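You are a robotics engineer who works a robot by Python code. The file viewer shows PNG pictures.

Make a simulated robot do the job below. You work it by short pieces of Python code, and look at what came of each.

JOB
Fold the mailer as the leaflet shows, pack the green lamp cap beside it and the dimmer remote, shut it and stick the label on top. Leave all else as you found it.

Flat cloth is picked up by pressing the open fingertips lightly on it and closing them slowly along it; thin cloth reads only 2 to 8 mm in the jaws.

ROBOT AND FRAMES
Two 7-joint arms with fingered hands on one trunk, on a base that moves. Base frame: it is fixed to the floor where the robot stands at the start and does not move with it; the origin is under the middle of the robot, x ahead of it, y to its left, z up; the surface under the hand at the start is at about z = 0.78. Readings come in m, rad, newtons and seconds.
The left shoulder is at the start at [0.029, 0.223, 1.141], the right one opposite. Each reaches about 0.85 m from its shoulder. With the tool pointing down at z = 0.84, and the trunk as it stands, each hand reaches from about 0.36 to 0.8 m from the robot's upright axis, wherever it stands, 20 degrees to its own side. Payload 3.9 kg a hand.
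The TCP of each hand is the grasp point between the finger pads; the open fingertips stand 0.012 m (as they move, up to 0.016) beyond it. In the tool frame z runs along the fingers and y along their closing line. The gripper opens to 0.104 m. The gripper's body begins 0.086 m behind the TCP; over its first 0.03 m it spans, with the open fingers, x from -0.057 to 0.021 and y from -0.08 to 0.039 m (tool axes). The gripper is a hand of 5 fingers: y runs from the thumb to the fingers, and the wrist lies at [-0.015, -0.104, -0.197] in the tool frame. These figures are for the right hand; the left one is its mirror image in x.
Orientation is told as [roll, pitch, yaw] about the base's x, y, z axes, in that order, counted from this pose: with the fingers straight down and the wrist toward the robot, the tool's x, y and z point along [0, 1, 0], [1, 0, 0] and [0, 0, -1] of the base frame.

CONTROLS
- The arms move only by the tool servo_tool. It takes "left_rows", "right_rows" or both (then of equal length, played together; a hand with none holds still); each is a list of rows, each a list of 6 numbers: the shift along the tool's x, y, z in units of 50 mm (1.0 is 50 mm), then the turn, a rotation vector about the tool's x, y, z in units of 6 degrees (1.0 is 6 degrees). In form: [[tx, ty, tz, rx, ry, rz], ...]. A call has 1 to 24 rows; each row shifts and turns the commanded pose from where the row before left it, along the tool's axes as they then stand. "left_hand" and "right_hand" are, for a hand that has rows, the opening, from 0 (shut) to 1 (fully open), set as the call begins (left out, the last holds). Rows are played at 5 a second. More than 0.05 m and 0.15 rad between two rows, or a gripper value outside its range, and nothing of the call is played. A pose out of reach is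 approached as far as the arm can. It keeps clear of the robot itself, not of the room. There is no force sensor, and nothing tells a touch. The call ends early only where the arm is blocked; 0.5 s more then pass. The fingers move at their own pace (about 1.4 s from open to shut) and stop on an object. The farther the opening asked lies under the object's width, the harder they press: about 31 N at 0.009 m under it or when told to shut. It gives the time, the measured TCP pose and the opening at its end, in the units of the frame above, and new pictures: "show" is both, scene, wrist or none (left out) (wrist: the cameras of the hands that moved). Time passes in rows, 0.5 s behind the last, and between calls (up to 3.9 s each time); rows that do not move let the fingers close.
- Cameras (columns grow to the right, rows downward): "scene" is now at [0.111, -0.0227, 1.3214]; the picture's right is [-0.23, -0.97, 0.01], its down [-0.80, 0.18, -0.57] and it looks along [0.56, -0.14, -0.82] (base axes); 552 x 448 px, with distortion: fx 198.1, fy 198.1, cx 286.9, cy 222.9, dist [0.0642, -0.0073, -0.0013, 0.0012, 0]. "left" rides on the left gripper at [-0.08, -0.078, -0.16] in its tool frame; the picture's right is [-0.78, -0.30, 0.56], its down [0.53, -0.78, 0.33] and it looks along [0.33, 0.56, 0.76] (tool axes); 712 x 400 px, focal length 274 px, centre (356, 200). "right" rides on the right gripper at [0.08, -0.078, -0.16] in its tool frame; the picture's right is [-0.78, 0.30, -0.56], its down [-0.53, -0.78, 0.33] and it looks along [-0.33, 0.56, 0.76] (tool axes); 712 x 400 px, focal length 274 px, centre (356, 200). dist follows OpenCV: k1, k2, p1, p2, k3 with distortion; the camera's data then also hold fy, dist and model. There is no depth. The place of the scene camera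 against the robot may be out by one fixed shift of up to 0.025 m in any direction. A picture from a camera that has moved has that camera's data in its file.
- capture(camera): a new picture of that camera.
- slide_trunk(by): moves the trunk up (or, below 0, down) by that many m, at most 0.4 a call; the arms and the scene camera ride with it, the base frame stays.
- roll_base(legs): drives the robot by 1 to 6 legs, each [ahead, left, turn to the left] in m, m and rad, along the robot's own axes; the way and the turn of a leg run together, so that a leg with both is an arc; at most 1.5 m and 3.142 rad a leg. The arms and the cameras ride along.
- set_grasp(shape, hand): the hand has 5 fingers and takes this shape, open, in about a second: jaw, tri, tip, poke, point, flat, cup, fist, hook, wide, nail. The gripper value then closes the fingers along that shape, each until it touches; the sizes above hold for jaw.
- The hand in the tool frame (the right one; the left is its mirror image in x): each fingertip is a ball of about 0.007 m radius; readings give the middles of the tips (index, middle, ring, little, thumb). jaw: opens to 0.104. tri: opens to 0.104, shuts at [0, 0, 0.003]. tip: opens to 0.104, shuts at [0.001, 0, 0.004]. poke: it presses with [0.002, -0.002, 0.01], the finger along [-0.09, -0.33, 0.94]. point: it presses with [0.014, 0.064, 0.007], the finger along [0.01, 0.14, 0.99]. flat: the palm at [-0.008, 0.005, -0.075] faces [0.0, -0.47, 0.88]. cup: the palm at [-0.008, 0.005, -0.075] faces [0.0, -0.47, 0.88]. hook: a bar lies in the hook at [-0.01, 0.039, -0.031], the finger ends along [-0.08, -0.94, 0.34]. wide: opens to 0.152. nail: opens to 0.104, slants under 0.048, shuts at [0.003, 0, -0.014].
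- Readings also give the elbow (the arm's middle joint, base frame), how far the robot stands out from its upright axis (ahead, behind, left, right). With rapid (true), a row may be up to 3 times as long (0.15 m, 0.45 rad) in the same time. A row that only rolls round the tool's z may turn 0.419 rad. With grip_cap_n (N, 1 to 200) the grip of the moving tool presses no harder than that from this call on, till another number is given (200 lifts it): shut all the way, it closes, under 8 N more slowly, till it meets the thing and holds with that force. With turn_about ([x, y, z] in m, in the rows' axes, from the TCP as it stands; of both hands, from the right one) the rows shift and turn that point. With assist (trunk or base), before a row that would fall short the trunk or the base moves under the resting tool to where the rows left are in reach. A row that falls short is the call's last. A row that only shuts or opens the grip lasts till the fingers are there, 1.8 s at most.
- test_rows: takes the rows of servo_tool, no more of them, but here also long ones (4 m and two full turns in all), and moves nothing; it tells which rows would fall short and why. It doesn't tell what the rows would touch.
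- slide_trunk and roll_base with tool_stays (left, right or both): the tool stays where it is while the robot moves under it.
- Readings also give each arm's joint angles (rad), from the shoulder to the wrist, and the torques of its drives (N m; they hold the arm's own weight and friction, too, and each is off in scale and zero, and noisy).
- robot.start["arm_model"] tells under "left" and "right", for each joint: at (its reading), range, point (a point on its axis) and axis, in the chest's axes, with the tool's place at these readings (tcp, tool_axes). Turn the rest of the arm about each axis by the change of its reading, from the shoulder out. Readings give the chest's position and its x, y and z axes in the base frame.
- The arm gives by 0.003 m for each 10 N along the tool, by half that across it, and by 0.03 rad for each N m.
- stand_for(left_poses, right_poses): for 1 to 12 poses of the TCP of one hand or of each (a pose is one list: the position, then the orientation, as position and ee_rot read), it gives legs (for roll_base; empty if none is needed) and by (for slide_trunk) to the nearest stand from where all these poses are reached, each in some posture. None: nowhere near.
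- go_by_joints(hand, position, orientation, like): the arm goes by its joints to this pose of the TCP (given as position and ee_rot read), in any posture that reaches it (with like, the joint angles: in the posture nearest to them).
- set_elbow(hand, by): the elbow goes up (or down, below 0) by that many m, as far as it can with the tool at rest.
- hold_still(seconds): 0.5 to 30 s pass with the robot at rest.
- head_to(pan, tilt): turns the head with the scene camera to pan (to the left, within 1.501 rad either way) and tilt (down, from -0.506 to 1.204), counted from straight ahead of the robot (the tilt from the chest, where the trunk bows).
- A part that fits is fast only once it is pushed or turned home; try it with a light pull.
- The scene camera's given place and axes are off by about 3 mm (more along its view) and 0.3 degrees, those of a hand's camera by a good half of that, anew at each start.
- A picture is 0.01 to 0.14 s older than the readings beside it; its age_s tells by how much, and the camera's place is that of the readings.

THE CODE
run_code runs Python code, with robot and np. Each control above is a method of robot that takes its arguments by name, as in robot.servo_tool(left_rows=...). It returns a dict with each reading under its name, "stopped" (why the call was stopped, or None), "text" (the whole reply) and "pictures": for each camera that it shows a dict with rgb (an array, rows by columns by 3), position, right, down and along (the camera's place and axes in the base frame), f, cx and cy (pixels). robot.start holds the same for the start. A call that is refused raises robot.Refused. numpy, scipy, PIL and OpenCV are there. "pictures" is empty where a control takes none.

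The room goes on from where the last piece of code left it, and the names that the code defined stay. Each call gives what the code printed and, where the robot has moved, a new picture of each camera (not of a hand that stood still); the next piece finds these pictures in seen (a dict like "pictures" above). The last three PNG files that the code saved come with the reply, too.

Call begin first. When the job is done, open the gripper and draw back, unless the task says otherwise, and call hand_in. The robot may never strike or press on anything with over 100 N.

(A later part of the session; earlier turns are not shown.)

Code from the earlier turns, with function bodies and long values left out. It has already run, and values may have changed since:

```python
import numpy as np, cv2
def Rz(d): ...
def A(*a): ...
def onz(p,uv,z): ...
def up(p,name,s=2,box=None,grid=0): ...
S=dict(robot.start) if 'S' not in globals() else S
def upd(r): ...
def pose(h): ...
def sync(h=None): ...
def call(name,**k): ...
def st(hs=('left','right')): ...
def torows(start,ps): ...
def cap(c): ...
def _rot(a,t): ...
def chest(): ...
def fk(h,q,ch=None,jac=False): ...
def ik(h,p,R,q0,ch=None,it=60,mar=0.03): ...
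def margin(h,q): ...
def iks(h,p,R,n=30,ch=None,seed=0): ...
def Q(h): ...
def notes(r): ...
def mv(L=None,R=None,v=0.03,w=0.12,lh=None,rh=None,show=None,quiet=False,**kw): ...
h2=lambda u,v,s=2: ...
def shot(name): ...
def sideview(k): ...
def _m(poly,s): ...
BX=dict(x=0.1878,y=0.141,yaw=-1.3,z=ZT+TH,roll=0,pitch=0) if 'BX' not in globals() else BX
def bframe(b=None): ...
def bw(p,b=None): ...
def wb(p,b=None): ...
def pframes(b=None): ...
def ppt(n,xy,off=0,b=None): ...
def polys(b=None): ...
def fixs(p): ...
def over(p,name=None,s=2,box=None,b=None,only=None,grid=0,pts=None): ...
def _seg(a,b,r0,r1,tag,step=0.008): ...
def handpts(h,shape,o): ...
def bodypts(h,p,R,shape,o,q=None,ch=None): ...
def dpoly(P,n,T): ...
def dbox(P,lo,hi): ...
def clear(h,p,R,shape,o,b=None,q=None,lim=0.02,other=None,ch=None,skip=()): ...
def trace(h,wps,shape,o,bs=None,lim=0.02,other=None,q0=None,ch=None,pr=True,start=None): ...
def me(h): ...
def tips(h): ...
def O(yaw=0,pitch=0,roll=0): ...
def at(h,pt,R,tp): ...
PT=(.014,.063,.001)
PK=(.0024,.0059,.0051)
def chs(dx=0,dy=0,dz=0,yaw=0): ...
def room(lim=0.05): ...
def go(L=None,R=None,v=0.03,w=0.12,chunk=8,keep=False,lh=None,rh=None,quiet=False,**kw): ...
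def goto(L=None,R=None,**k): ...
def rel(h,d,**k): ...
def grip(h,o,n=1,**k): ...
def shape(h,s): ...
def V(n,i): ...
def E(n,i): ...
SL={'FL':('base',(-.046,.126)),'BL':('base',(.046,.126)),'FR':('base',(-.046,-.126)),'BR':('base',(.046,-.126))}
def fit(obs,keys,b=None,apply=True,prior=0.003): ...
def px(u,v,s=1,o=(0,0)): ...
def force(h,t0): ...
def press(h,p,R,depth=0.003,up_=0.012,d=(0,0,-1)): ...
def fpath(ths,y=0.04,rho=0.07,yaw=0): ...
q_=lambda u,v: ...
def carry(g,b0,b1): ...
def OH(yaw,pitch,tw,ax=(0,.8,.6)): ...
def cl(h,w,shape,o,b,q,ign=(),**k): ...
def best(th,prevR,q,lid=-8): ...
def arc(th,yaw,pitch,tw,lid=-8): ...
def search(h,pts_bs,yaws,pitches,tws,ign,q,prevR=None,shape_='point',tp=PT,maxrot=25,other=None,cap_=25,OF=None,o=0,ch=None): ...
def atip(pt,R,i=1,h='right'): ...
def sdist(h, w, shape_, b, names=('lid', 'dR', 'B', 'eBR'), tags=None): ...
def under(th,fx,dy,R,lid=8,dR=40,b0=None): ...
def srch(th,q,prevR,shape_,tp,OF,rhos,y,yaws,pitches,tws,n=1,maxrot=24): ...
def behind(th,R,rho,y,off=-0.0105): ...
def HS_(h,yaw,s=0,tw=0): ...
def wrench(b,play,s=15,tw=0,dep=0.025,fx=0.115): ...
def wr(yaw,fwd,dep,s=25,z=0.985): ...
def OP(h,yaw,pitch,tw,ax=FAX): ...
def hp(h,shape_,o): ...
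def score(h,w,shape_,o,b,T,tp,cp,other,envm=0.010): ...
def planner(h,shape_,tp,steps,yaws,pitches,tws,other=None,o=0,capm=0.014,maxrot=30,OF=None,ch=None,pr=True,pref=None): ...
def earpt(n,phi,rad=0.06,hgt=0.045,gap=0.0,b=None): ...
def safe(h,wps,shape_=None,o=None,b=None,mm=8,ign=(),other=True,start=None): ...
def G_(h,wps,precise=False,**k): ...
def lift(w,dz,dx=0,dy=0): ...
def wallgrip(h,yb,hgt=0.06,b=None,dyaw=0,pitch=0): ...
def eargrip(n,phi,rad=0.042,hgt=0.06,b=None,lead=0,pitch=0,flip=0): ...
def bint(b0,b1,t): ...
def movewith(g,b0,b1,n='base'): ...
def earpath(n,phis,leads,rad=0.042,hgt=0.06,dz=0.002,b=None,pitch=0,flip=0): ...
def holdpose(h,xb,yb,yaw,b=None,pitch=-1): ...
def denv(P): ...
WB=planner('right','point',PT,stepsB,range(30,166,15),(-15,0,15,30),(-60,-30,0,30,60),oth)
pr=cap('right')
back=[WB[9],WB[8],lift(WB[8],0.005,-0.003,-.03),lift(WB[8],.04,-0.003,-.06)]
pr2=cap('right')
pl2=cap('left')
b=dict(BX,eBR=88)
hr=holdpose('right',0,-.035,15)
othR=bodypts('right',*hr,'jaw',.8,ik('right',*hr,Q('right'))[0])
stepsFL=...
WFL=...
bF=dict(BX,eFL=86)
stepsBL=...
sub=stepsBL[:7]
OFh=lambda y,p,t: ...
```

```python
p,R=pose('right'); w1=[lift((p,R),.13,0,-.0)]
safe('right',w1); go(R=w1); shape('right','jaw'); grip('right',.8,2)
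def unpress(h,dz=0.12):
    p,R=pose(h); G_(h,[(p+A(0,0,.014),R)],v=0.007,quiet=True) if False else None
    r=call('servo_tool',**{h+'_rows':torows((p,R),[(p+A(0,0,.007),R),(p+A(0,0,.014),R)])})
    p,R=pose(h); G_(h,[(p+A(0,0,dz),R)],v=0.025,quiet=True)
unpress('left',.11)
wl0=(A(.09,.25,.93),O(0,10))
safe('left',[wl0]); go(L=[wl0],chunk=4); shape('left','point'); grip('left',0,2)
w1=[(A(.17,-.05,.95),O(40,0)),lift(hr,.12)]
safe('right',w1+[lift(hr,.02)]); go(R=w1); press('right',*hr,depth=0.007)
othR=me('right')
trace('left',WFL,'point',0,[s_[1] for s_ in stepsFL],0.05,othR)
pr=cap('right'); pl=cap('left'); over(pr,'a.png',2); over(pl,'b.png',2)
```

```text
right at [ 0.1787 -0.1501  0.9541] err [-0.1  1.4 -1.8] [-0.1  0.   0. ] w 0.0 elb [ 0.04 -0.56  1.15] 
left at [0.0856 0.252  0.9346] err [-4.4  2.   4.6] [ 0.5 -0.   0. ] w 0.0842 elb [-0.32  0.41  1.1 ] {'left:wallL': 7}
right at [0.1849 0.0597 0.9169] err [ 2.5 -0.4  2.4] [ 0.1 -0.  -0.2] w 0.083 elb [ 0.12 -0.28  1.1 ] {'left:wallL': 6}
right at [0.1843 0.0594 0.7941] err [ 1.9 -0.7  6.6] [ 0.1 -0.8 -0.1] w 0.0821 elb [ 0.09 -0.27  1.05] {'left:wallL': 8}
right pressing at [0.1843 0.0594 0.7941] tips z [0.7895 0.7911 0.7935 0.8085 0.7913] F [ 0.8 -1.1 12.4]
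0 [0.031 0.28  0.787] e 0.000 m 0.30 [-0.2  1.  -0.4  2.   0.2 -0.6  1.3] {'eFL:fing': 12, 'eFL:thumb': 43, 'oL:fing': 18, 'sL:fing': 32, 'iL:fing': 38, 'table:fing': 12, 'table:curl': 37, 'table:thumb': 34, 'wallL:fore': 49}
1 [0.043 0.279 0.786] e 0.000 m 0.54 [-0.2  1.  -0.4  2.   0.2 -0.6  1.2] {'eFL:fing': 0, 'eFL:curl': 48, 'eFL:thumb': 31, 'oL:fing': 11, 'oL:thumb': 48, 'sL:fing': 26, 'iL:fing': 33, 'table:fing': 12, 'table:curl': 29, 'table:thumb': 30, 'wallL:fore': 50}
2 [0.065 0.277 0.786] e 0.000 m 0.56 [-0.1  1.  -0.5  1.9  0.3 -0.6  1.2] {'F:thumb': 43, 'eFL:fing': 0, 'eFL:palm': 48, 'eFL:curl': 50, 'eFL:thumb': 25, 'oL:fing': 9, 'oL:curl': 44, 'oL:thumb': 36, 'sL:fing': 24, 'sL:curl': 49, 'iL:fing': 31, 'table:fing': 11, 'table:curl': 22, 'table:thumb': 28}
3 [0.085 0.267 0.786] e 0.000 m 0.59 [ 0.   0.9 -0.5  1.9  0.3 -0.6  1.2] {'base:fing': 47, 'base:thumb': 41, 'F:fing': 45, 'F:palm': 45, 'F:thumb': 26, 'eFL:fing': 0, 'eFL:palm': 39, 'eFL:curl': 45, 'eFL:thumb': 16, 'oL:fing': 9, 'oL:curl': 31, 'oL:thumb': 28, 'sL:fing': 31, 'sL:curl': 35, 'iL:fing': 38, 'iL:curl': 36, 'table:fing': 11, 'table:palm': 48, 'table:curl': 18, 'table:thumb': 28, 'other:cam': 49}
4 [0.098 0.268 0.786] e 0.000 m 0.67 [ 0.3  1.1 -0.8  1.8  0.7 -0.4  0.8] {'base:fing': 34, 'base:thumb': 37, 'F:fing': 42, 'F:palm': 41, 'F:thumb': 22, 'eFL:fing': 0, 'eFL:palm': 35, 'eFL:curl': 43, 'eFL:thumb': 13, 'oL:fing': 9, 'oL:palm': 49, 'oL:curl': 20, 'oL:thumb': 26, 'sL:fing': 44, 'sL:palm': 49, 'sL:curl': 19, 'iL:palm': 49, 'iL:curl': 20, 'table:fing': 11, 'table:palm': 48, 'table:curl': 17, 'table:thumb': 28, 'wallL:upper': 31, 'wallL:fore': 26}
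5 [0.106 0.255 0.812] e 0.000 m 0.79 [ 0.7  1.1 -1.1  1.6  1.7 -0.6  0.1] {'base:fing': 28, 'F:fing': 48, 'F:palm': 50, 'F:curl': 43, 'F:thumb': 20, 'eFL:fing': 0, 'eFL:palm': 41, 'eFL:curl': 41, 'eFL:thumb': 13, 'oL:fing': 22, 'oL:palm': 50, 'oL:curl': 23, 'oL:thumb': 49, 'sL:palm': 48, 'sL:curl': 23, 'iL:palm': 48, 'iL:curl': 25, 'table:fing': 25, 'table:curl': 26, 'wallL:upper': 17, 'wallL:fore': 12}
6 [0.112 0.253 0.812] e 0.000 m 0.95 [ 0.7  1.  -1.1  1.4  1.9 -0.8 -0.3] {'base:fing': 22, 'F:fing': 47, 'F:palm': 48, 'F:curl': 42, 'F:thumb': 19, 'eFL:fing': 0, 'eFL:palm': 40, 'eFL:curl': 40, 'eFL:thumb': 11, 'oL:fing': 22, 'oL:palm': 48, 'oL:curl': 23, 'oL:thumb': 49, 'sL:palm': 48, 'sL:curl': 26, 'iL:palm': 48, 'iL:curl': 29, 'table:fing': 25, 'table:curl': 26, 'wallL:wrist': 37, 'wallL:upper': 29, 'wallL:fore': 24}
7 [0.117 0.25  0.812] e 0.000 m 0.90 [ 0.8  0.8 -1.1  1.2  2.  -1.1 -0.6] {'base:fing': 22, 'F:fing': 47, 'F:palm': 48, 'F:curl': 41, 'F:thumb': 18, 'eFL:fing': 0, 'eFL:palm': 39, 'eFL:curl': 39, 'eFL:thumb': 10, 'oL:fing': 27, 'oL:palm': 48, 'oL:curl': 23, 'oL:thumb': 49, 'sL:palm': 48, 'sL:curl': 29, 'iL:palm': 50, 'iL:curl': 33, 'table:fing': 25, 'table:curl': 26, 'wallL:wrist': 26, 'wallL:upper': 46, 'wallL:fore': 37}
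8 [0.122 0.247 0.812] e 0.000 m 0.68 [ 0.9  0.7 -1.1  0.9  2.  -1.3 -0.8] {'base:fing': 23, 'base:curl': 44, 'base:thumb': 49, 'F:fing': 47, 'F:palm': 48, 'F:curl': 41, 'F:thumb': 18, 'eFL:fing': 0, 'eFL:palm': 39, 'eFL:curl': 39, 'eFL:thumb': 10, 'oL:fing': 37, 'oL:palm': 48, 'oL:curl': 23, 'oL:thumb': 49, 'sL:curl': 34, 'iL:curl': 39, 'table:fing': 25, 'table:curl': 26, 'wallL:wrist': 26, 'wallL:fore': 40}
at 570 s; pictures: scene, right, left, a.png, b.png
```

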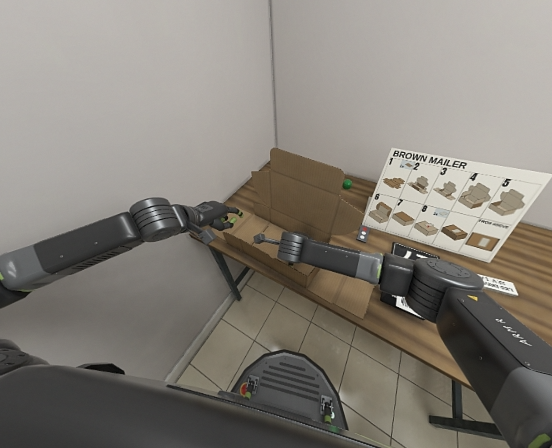

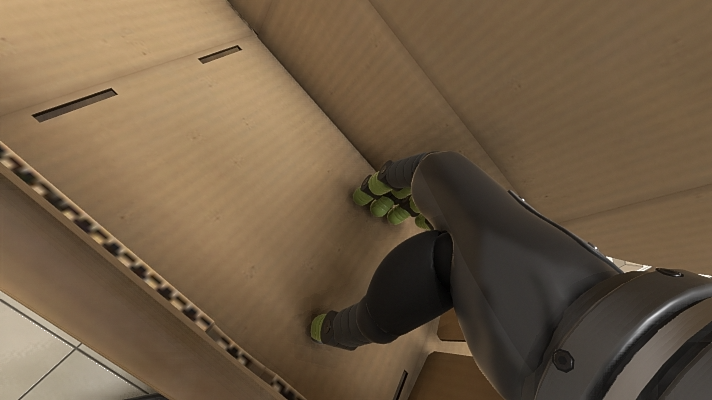

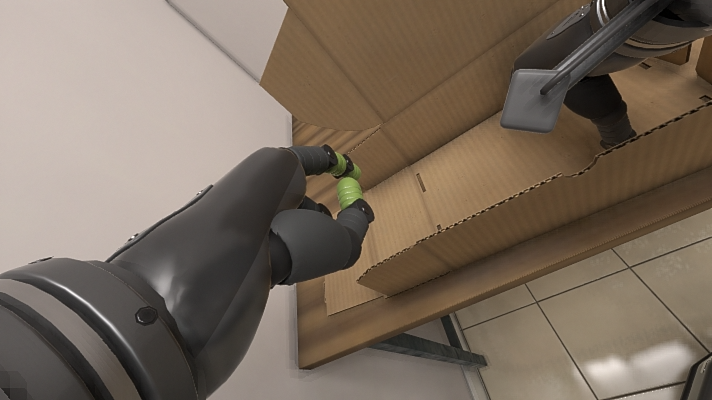

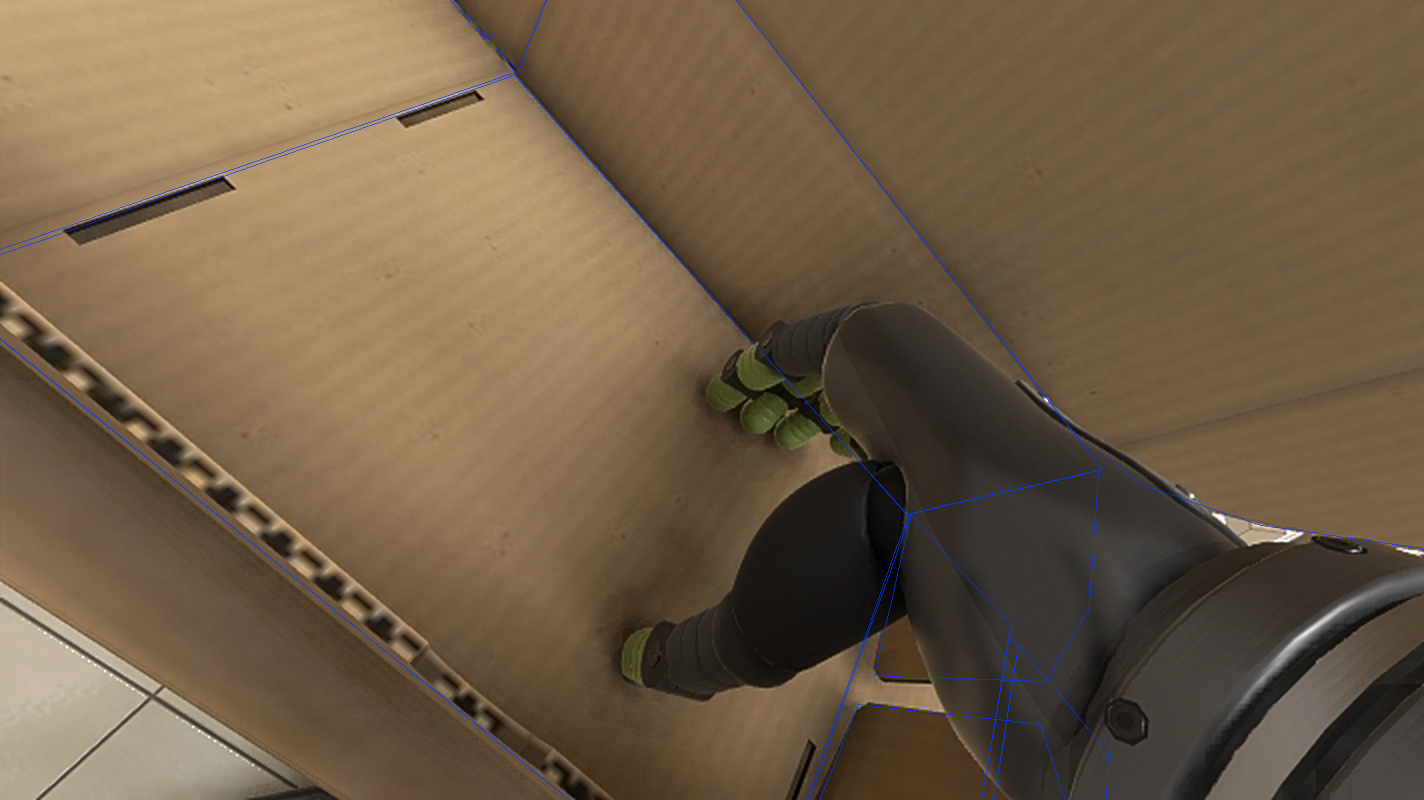

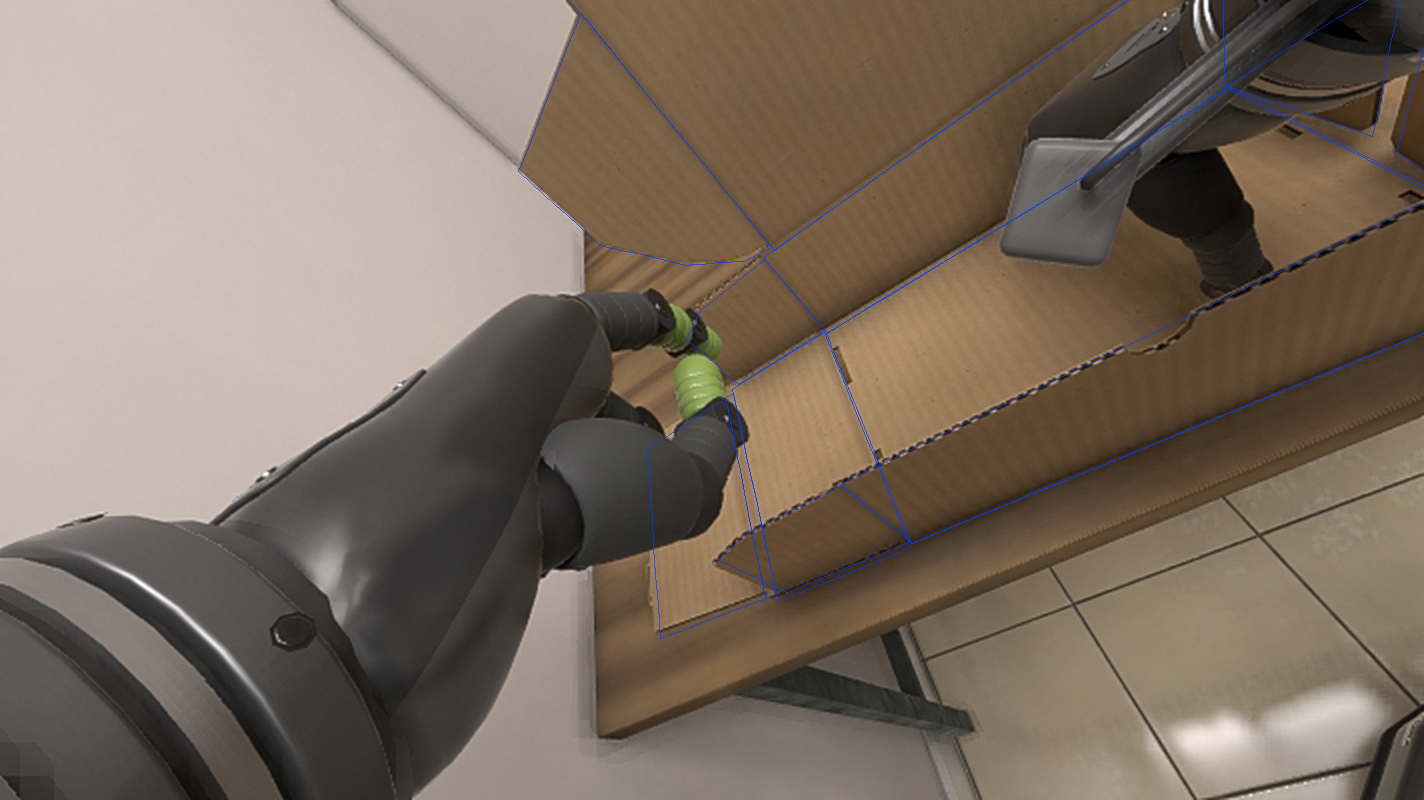

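```python
print([ (k,S[k]) for k in S if 'stands' in k])
r=call('head_to',pan=1.5,tilt=0.6); up(r['pictures']['scene'],'a.png',1.5)
r=call('head_to',pan=-1.5,tilt=0.6); up(r['pictures']['scene'],'b.png',1.5)
r=call('head_to',pan=0.2,tilt=0.85)
```

```text
[('stands out', [0.54, 0.345, 0.601, 0.301])]
at 577 s; pictures: scene, a.png, b.png
```

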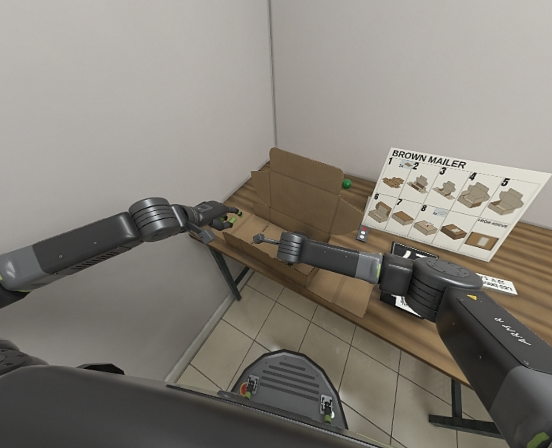

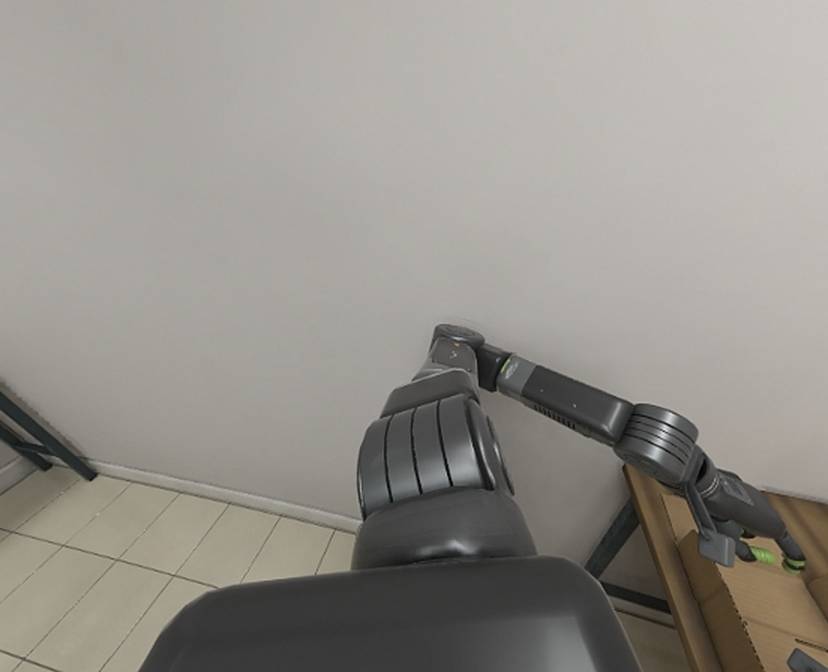

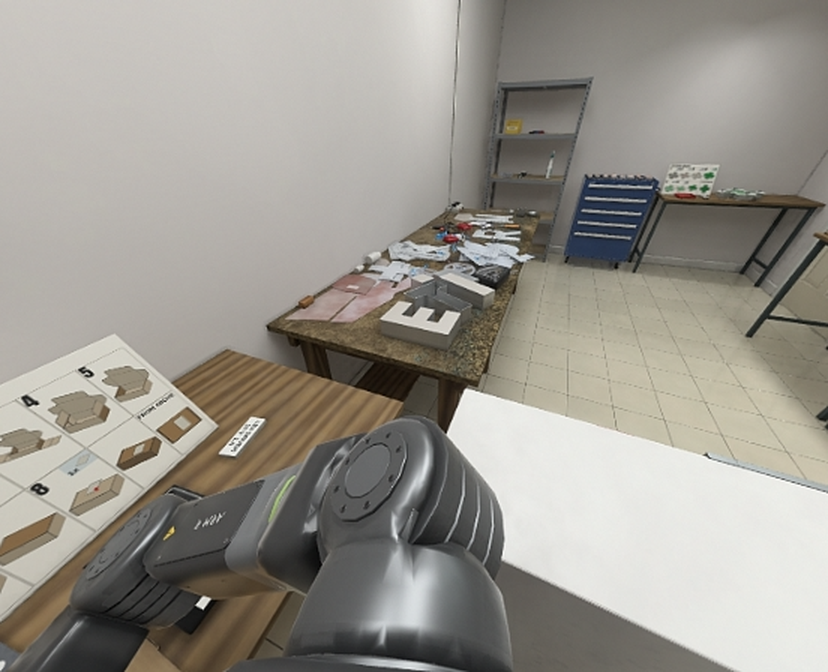

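```python
r=call('set_elbow',hand='left',by=-0.08); print(notes(r),S['left_elbow'],room())
unpress('right',.12)
def rollto(x,y,hd,**k):
    bx,by,bh=S['robot x, y, heading']; d=A(x-bx,y-by,0); dh=hd-bh
    l=Rz(-np.degrees(bh))@d; legs=[[float(l[0]),float(l[1]),0.0]]
    if abs(dh)>0.01: legs.append([0,0,float(dh)])
    if np.linalg.norm(d)<0.005: legs=legs[1:]
    r=call('roll_base',legs=legs,**k); print([n for n in notes(r) if 'camera' not in n][:3],S['robot x, y, heading']); sync(); return r
rel('left',(0.0,-.03,.03),chunk=2)
rollto(-0.36,-0.11,0.10); st(); print(room())
```

```text
[] [-0.3217, 0.3652, 1.0263] {}
left at [0.0876 0.2219 0.9639] err [ 1.1 -2.1  0.1] [ 0.1 -0.1  0. ] w 0.0959 elb [-0.3   0.36  1.02] 
[] [-0.3534, -0.105, 0.107]
left p [0.0346 0.1722 0.9629] rpy [  0.1 -10.   -9.3] w 0.0959 point q [ 0.24  0.88 -0.28  2.31  0.65 -1.29  0.5 ] elb [-0.322  0.37   1.02 ]
right p [ 0.1029 -0.006   0.9242] rpy [-0.2  1.4  1.2] w 0.083 jaw q [ 1.2   0.15 -1.45  1.67  0.58 -1.64  1.51] elb [-0.011 -0.327  1.102]
t 583.1 base [-0.3534, -0.105, 0.107] chest [-0.3796, -0.1065, 1.2215]
{'left:wallL': 44}
at 583 s; pictures: scene, right, left
```

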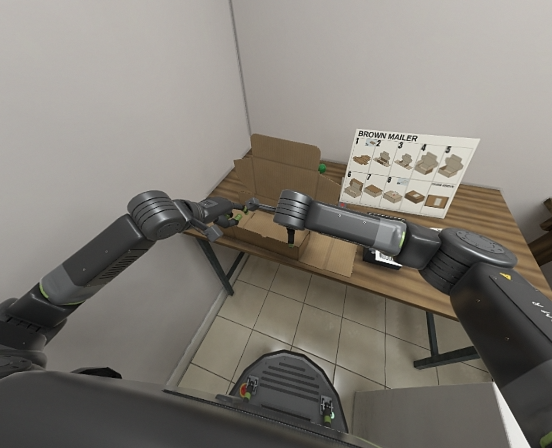

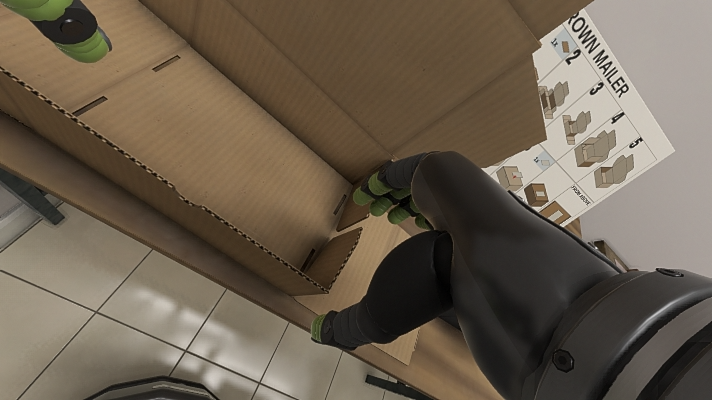

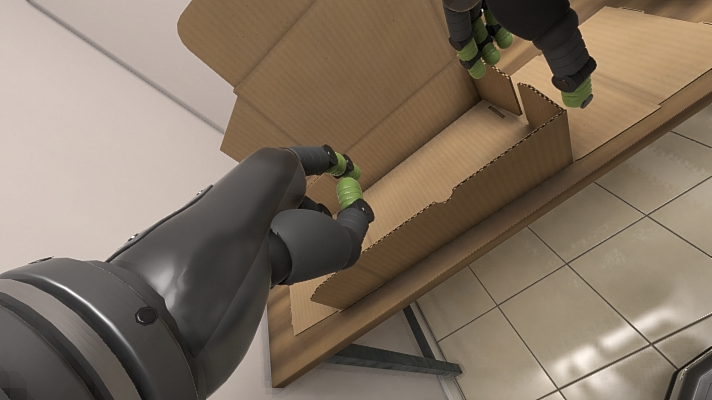

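```python
w1=[(A(.08,-.15,.97),O(30,10))]; safe('right',w1,mm=-20); go(R=w1); shape('right','point'); grip('right',0,3)
shape('left','jaw'); grip('left',.35,3)
wl=wallgrip('left',.035,dyaw=-8)
safe('left',[lift(wl,.07),wl],mm=5); go(L=[lift(wl,.07)],chunk=4); 
pl=cap('left'); pr=cap('right'); over(pl,'a.png',2); over(pr,'b.png',2)
```

```text
right at [ 0.0802 -0.1541  0.9706] err [ 0.2 -4.1  0.6] [-0.1 -0.3  0.1] w 0.083 elb [-0.08 -0.54  1.14] {'left:wallL': 47}
left at [0.1051 0.1358 0.9126] err [ 3.7 -0.9 -0.4] [0.5 0.1 0. ] w 0.0353 elb [-0.24  0.32  1.  ]
at 596 s; pictures: scene, right, left, a.png, b.png
```

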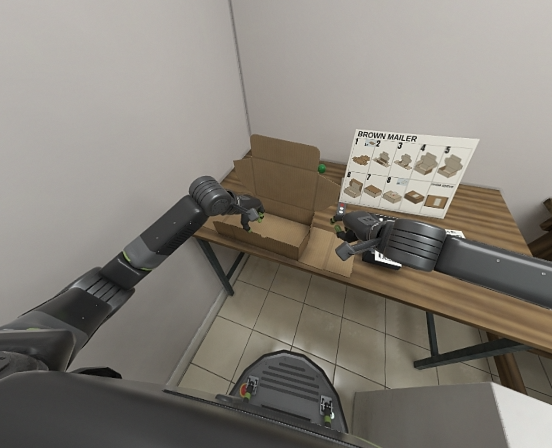

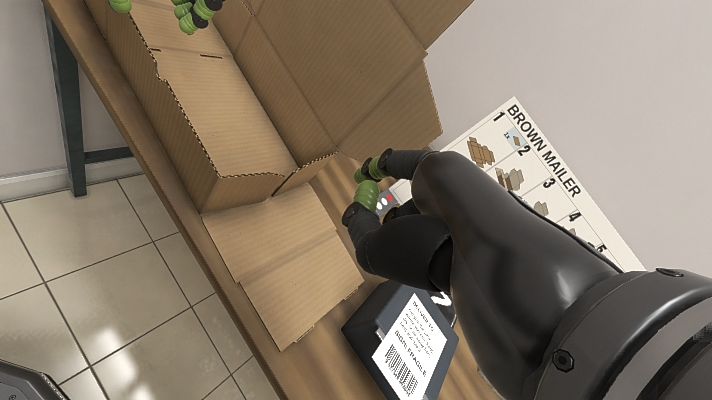

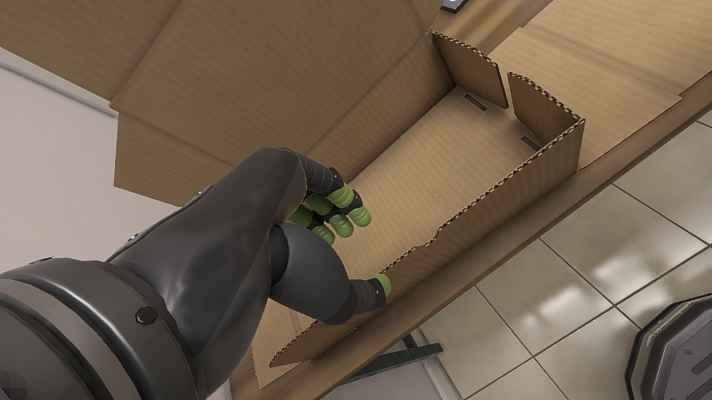

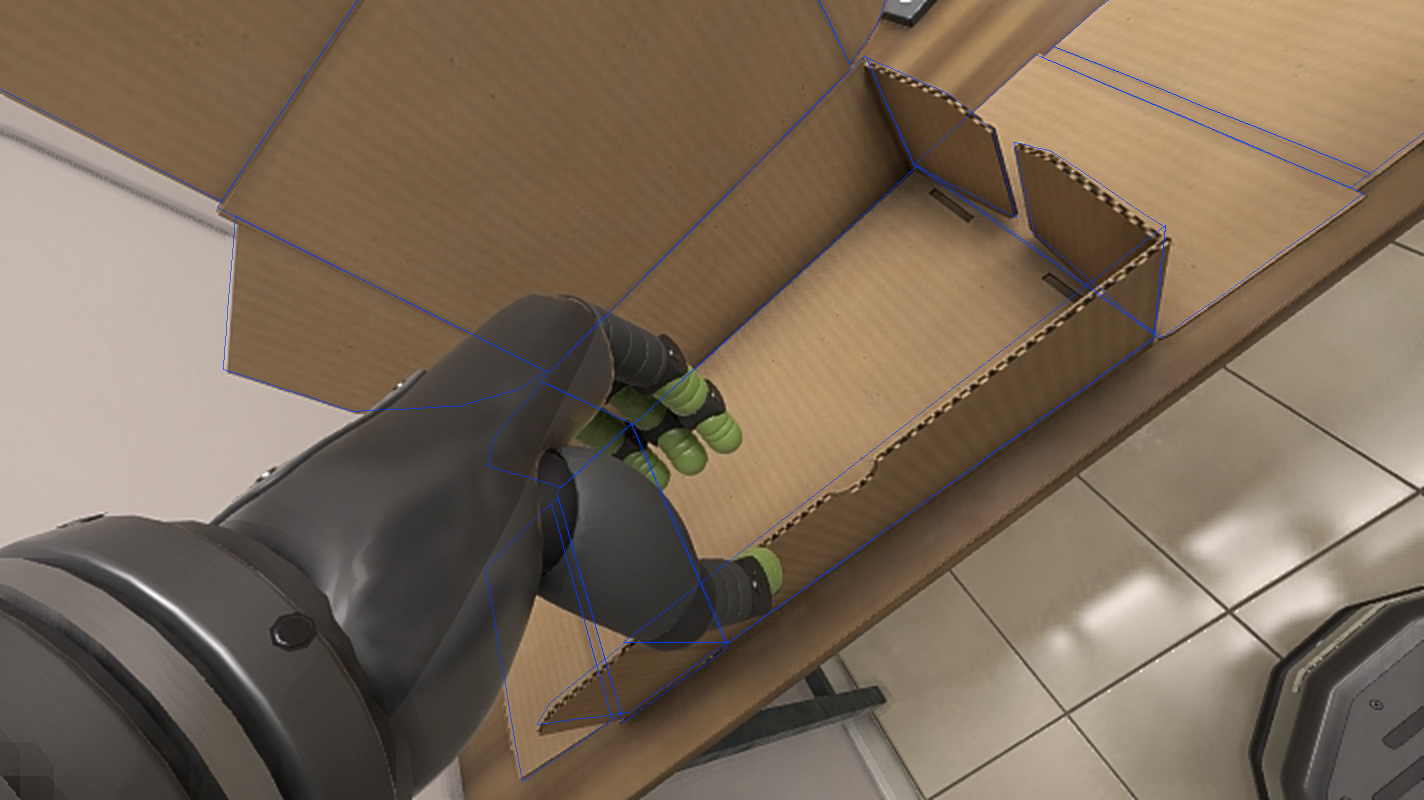

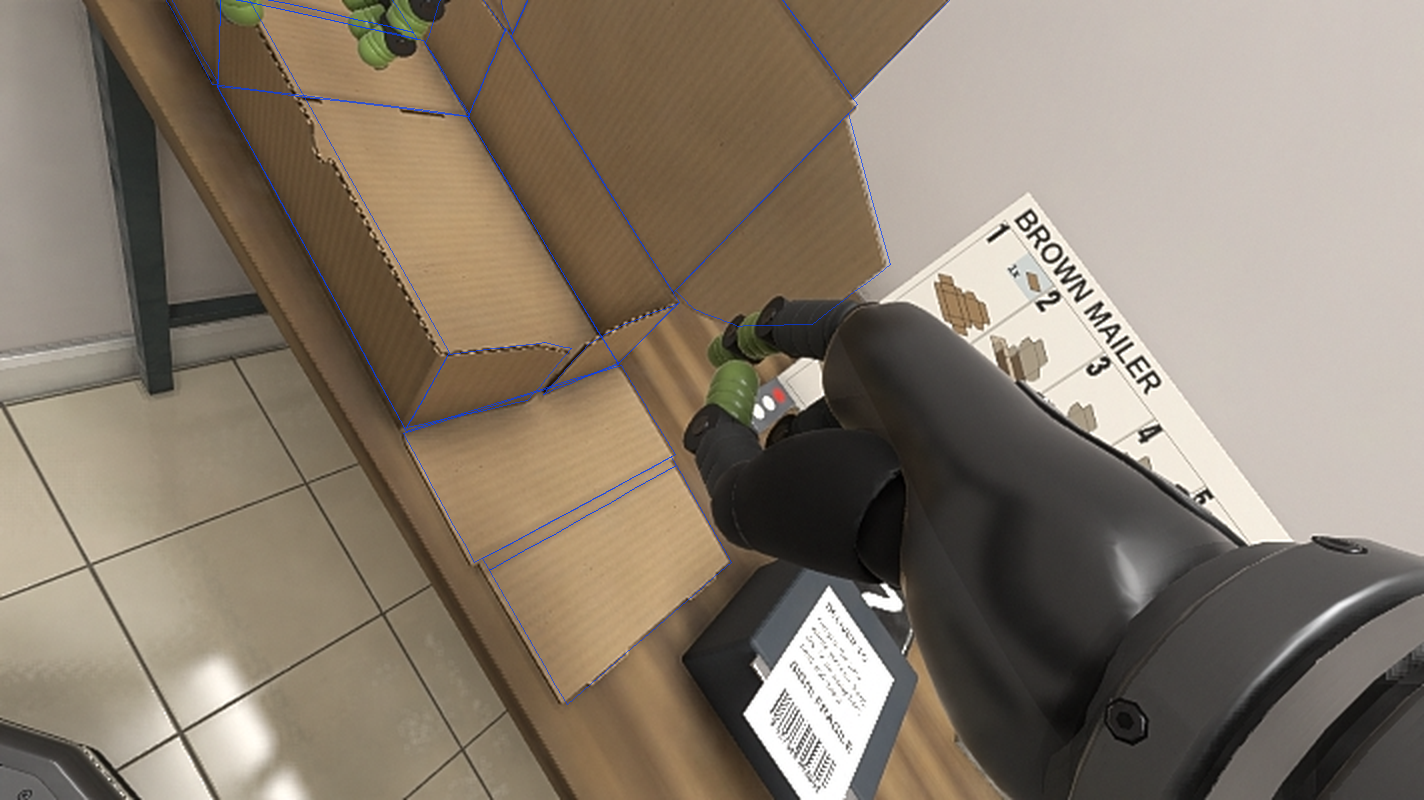

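```python
print(onz(pr,[px(584,795,2),px(440,575,2),px(250,280,2),px(98,30,2)],0.7805))
print(onz(pl,[px(1420,150,2),px(1000,480,2),px(640,770,2)],0.7805))
up(pr,'a.png',5,(180,250,330,400),grid=10)
```

```text
[[ 0.0623 -0.2535  0.7805]
 [ 0.0624 -0.112   0.7805]
 [ 0.0639  0.0889  0.7805]
 [ 0.0693  0.2725  0.7805]]
[[ 0.0797 -0.1408  0.7805]
 [ 0.0843  0.063   0.7805]
 [ 0.0872  0.3224  0.7805]]
at 596 s; pictures: a.png
```

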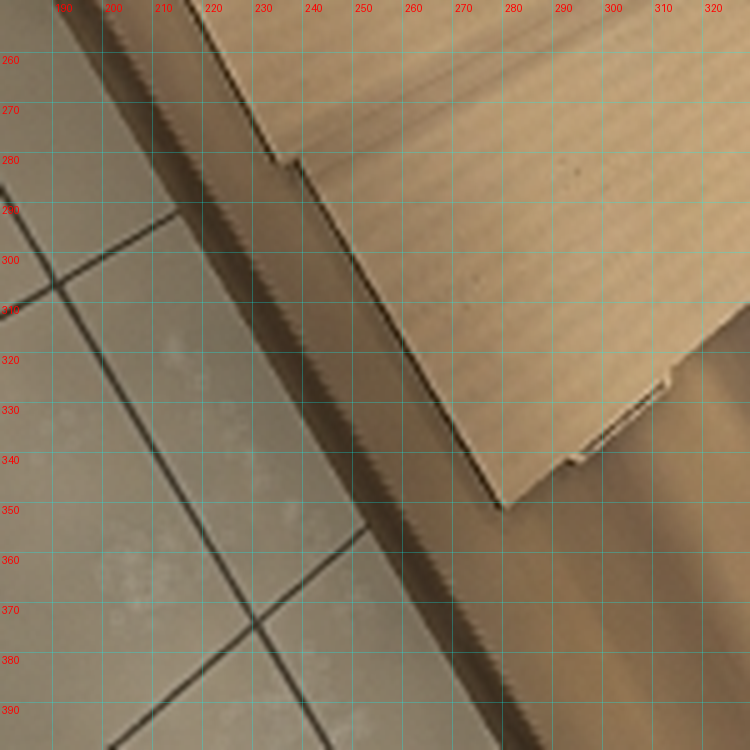

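```python
print(onz(pr,[(287,396),(262,355),(228,300),(200,255)],0.7805))
BX['F']=89.5
wl=wallgrip('left',.035,dyaw=-8)
goto(L=[wl],v=0.015,quiet=True); grip('left',0,3,grip_cap_n=25)
b0=dict(BX); b1=dict(BX,x=.145,y=.125,yaw=-4.5)
go(L=[lift(movewith(wl,b0,b1),0)],v=0.008); BX.update(b1)
grip('left',.35,3); rel('left',(0,0,.07),v=0.02)
pl=cap('left'); pr=cap('right'); over(pl,'a.png',2); over(pr,'b.png',2)
```

```text
[[ 0.0591 -0.2486  0.7805]
 [ 0.0606 -0.1984  0.7805]
 [ 0.0623 -0.1287  0.7805]
 [ 0.0636 -0.0699  0.7805]]
left at [0.0586 0.1654 0.8439] err [-1.6 -1.4  0.9] [-0.5  0.2 -0.3] w 0.0 elb [-0.31  0.34  1.  ] 
left at [0.0613 0.1654 0.9143] err [ 2.5 -0.3  0.3] [0. 0. 0.] w 0.0379 elb [-0.28  0.35  1.01]
at 605 s; pictures: scene, left, a.png, b.png
```

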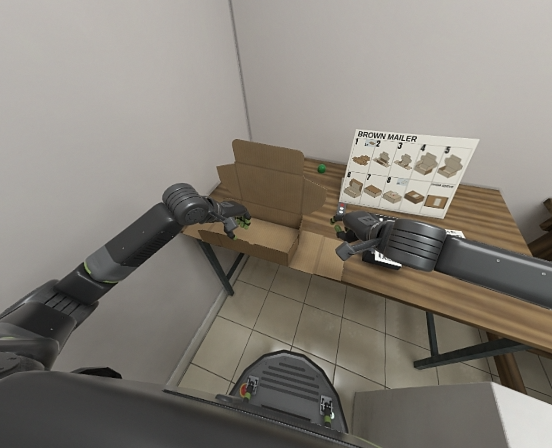

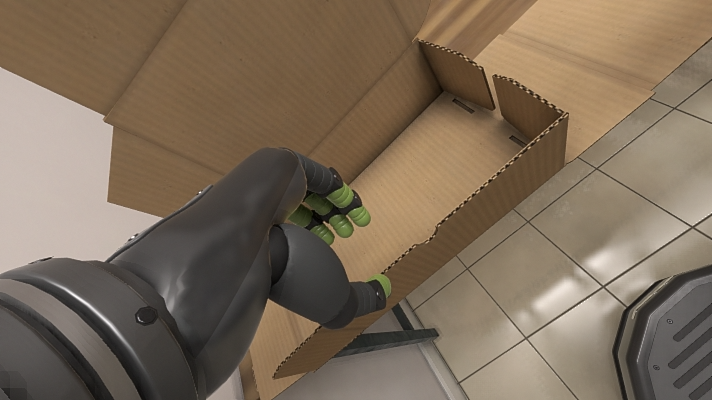

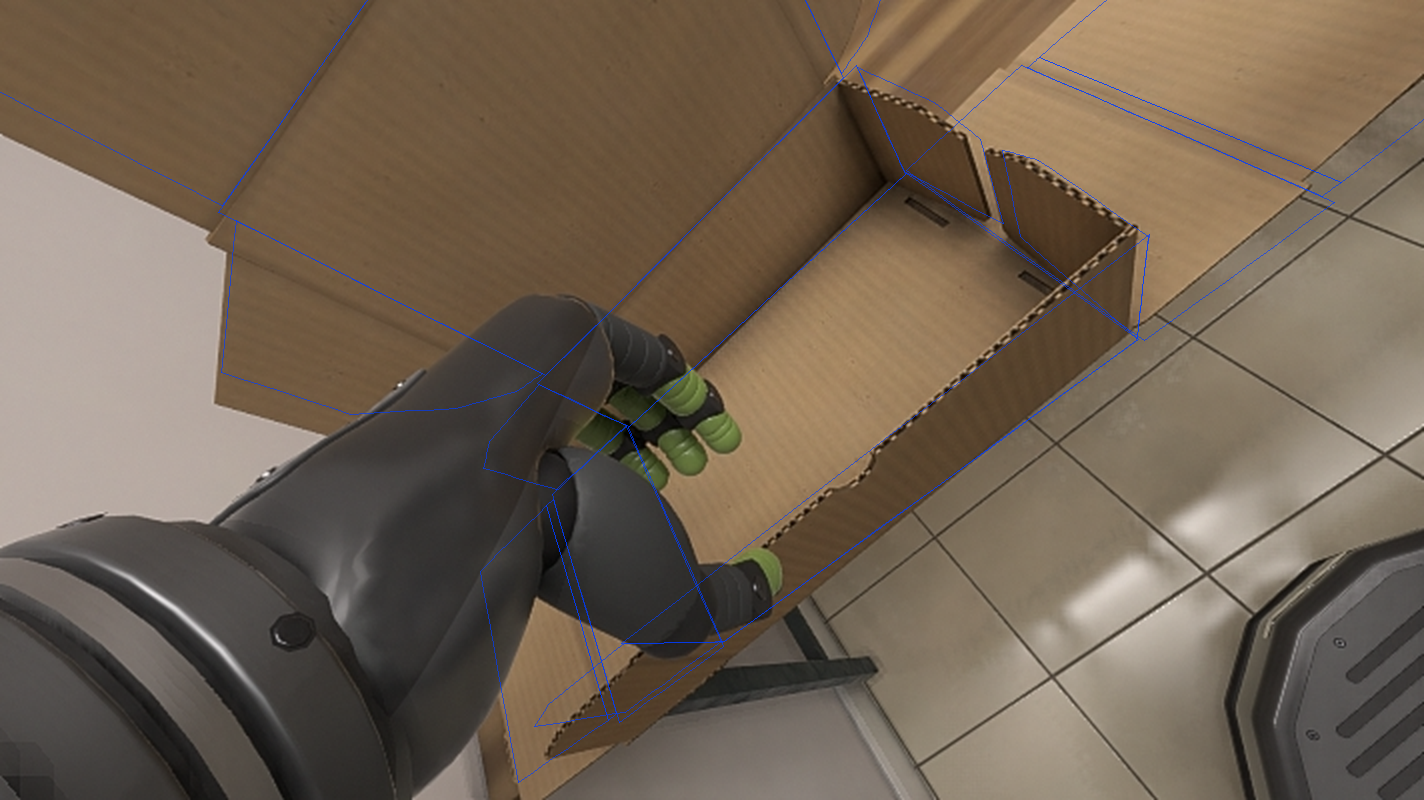

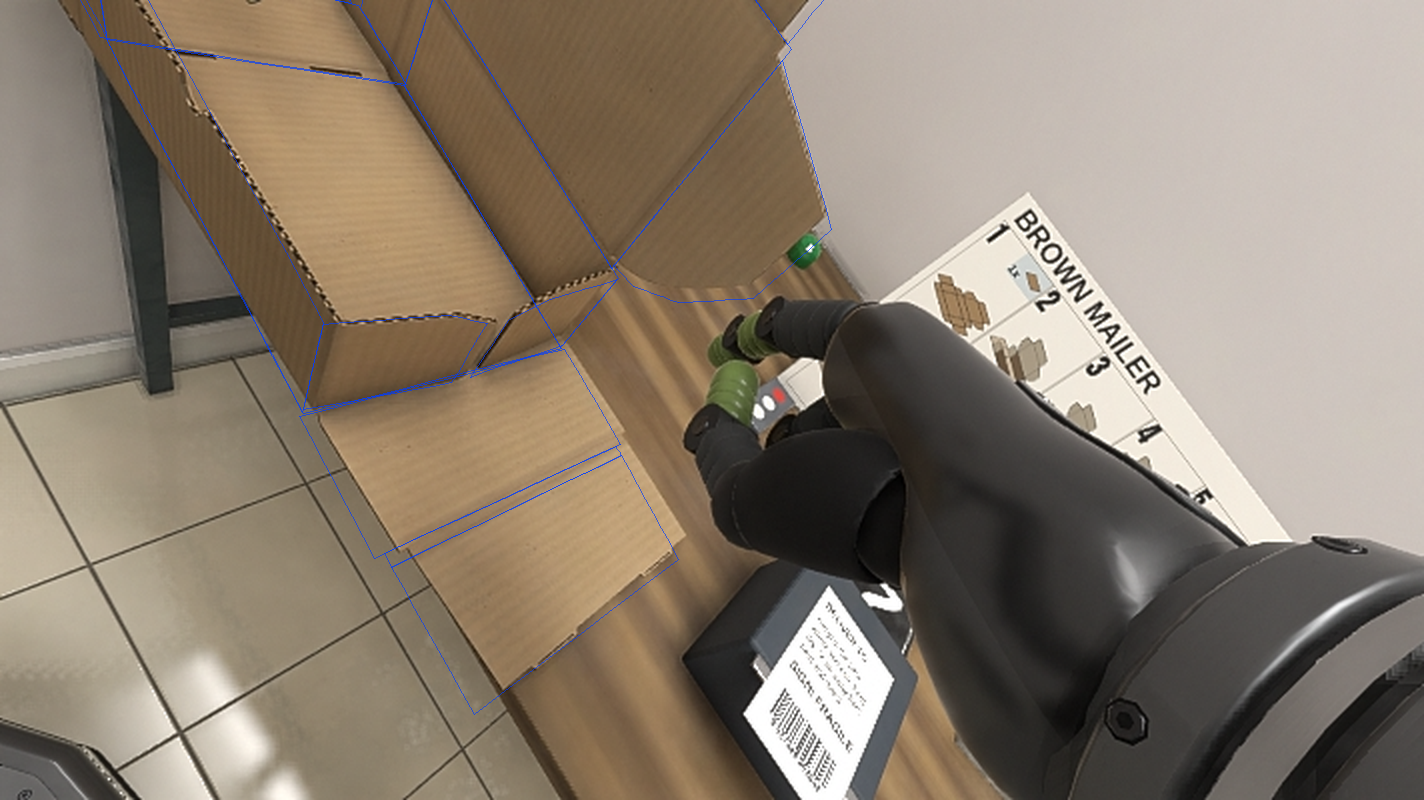

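```python
obs=[(pr,V('F',1),px(336,323,2)),(pr,V('F',0),px(318,410,2)),(pr,V('iR',1),px(502,690,2)),(pr,V('iR',2),px(686,539,2)),(pr,SL['BL'],px(336,70,2)),(pl,SL['BR'],px(927,211,2)),(pl,V('dL',4),px(215,402,2)),(pl,V('F',1),px(1137,229,2)),(pl,V('eFL',2),px(547,755,2)),(pr,V('dR',4),px(826,214,2))]
fit(obs,['x','y','yaw','F','B','eFL'])
wl=wallgrip('left',.035,dyaw=-11)
go(L=[lift(wl,.06)],quiet=True); goto(L=[wl],v=0.015,quiet=True); grip('left',0,3,grip_cap_n=25)
b0=dict(BX); b1=dict(BX,x=.143,y=.125,yaw=-8)
go(L=[lift(movewith(wl,b0,b1),0)],v=0.008,w=0.04); BX.update(b1)
pl=cap('left'); pr=cap('right'); over(pl,'a.png',2); over(pr,'b.png',2)
```

```text
fit {'x': 0.1448, 'y': 0.1288, 'yaw': -1.5, 'F': 88.1, 'B': 89.3, 'eFL': -1.4} res px [0.6 0.6 1.1 0.3 1.5 0.6 1.9 1.3 1.7 0.8]
left at [0.0607 0.1722 0.8425] err [ 1.2  0.1 -0.4] [-0.   0.1  0.3] w 0.0001 elb [-0.3   0.35  1.  ]
at 611 s; pictures: scene, left, a.png, b.png
```

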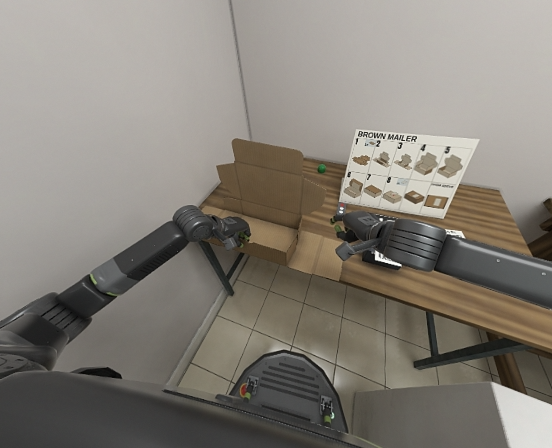

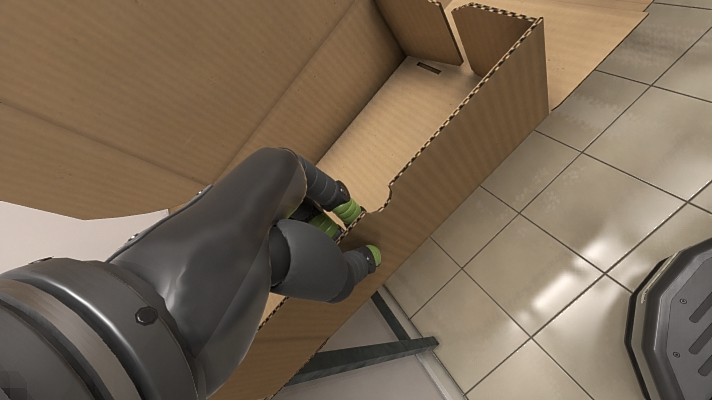

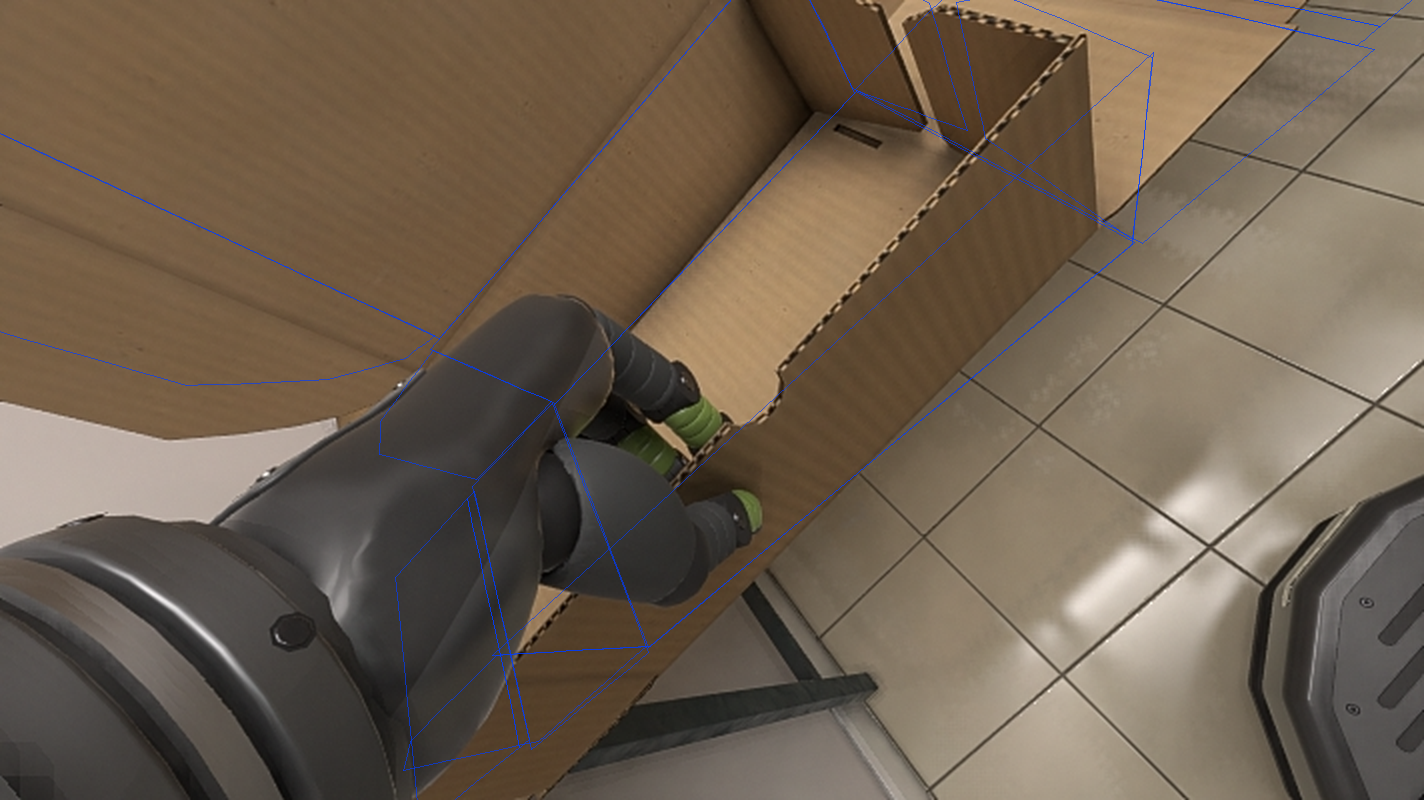

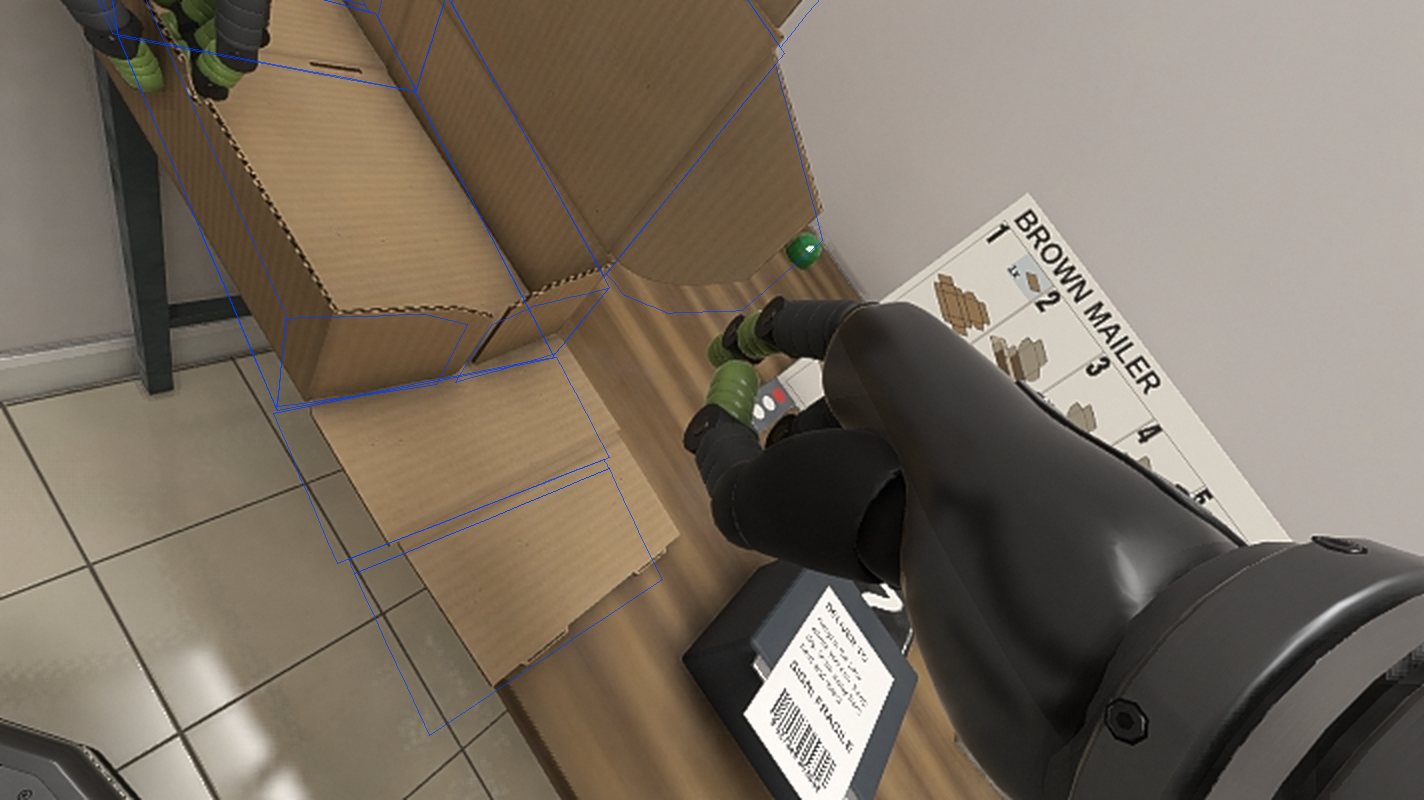

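```python
p,R=pose('left'); go(L=[(p+A(-.003,-.003,0),Rz(-8)@R)],w=0.04)
pr=cap('right'); over(pr,'b.png',2)
```

```text
left at [0.0558 0.1701 0.8431] err [-1.9  0.9  0.6] [ 0.3 -0.1 -0.1] w 0.0006 elb [-0.3   0.36  1.01]
at 612 s; pictures: scene, left, b.png
```

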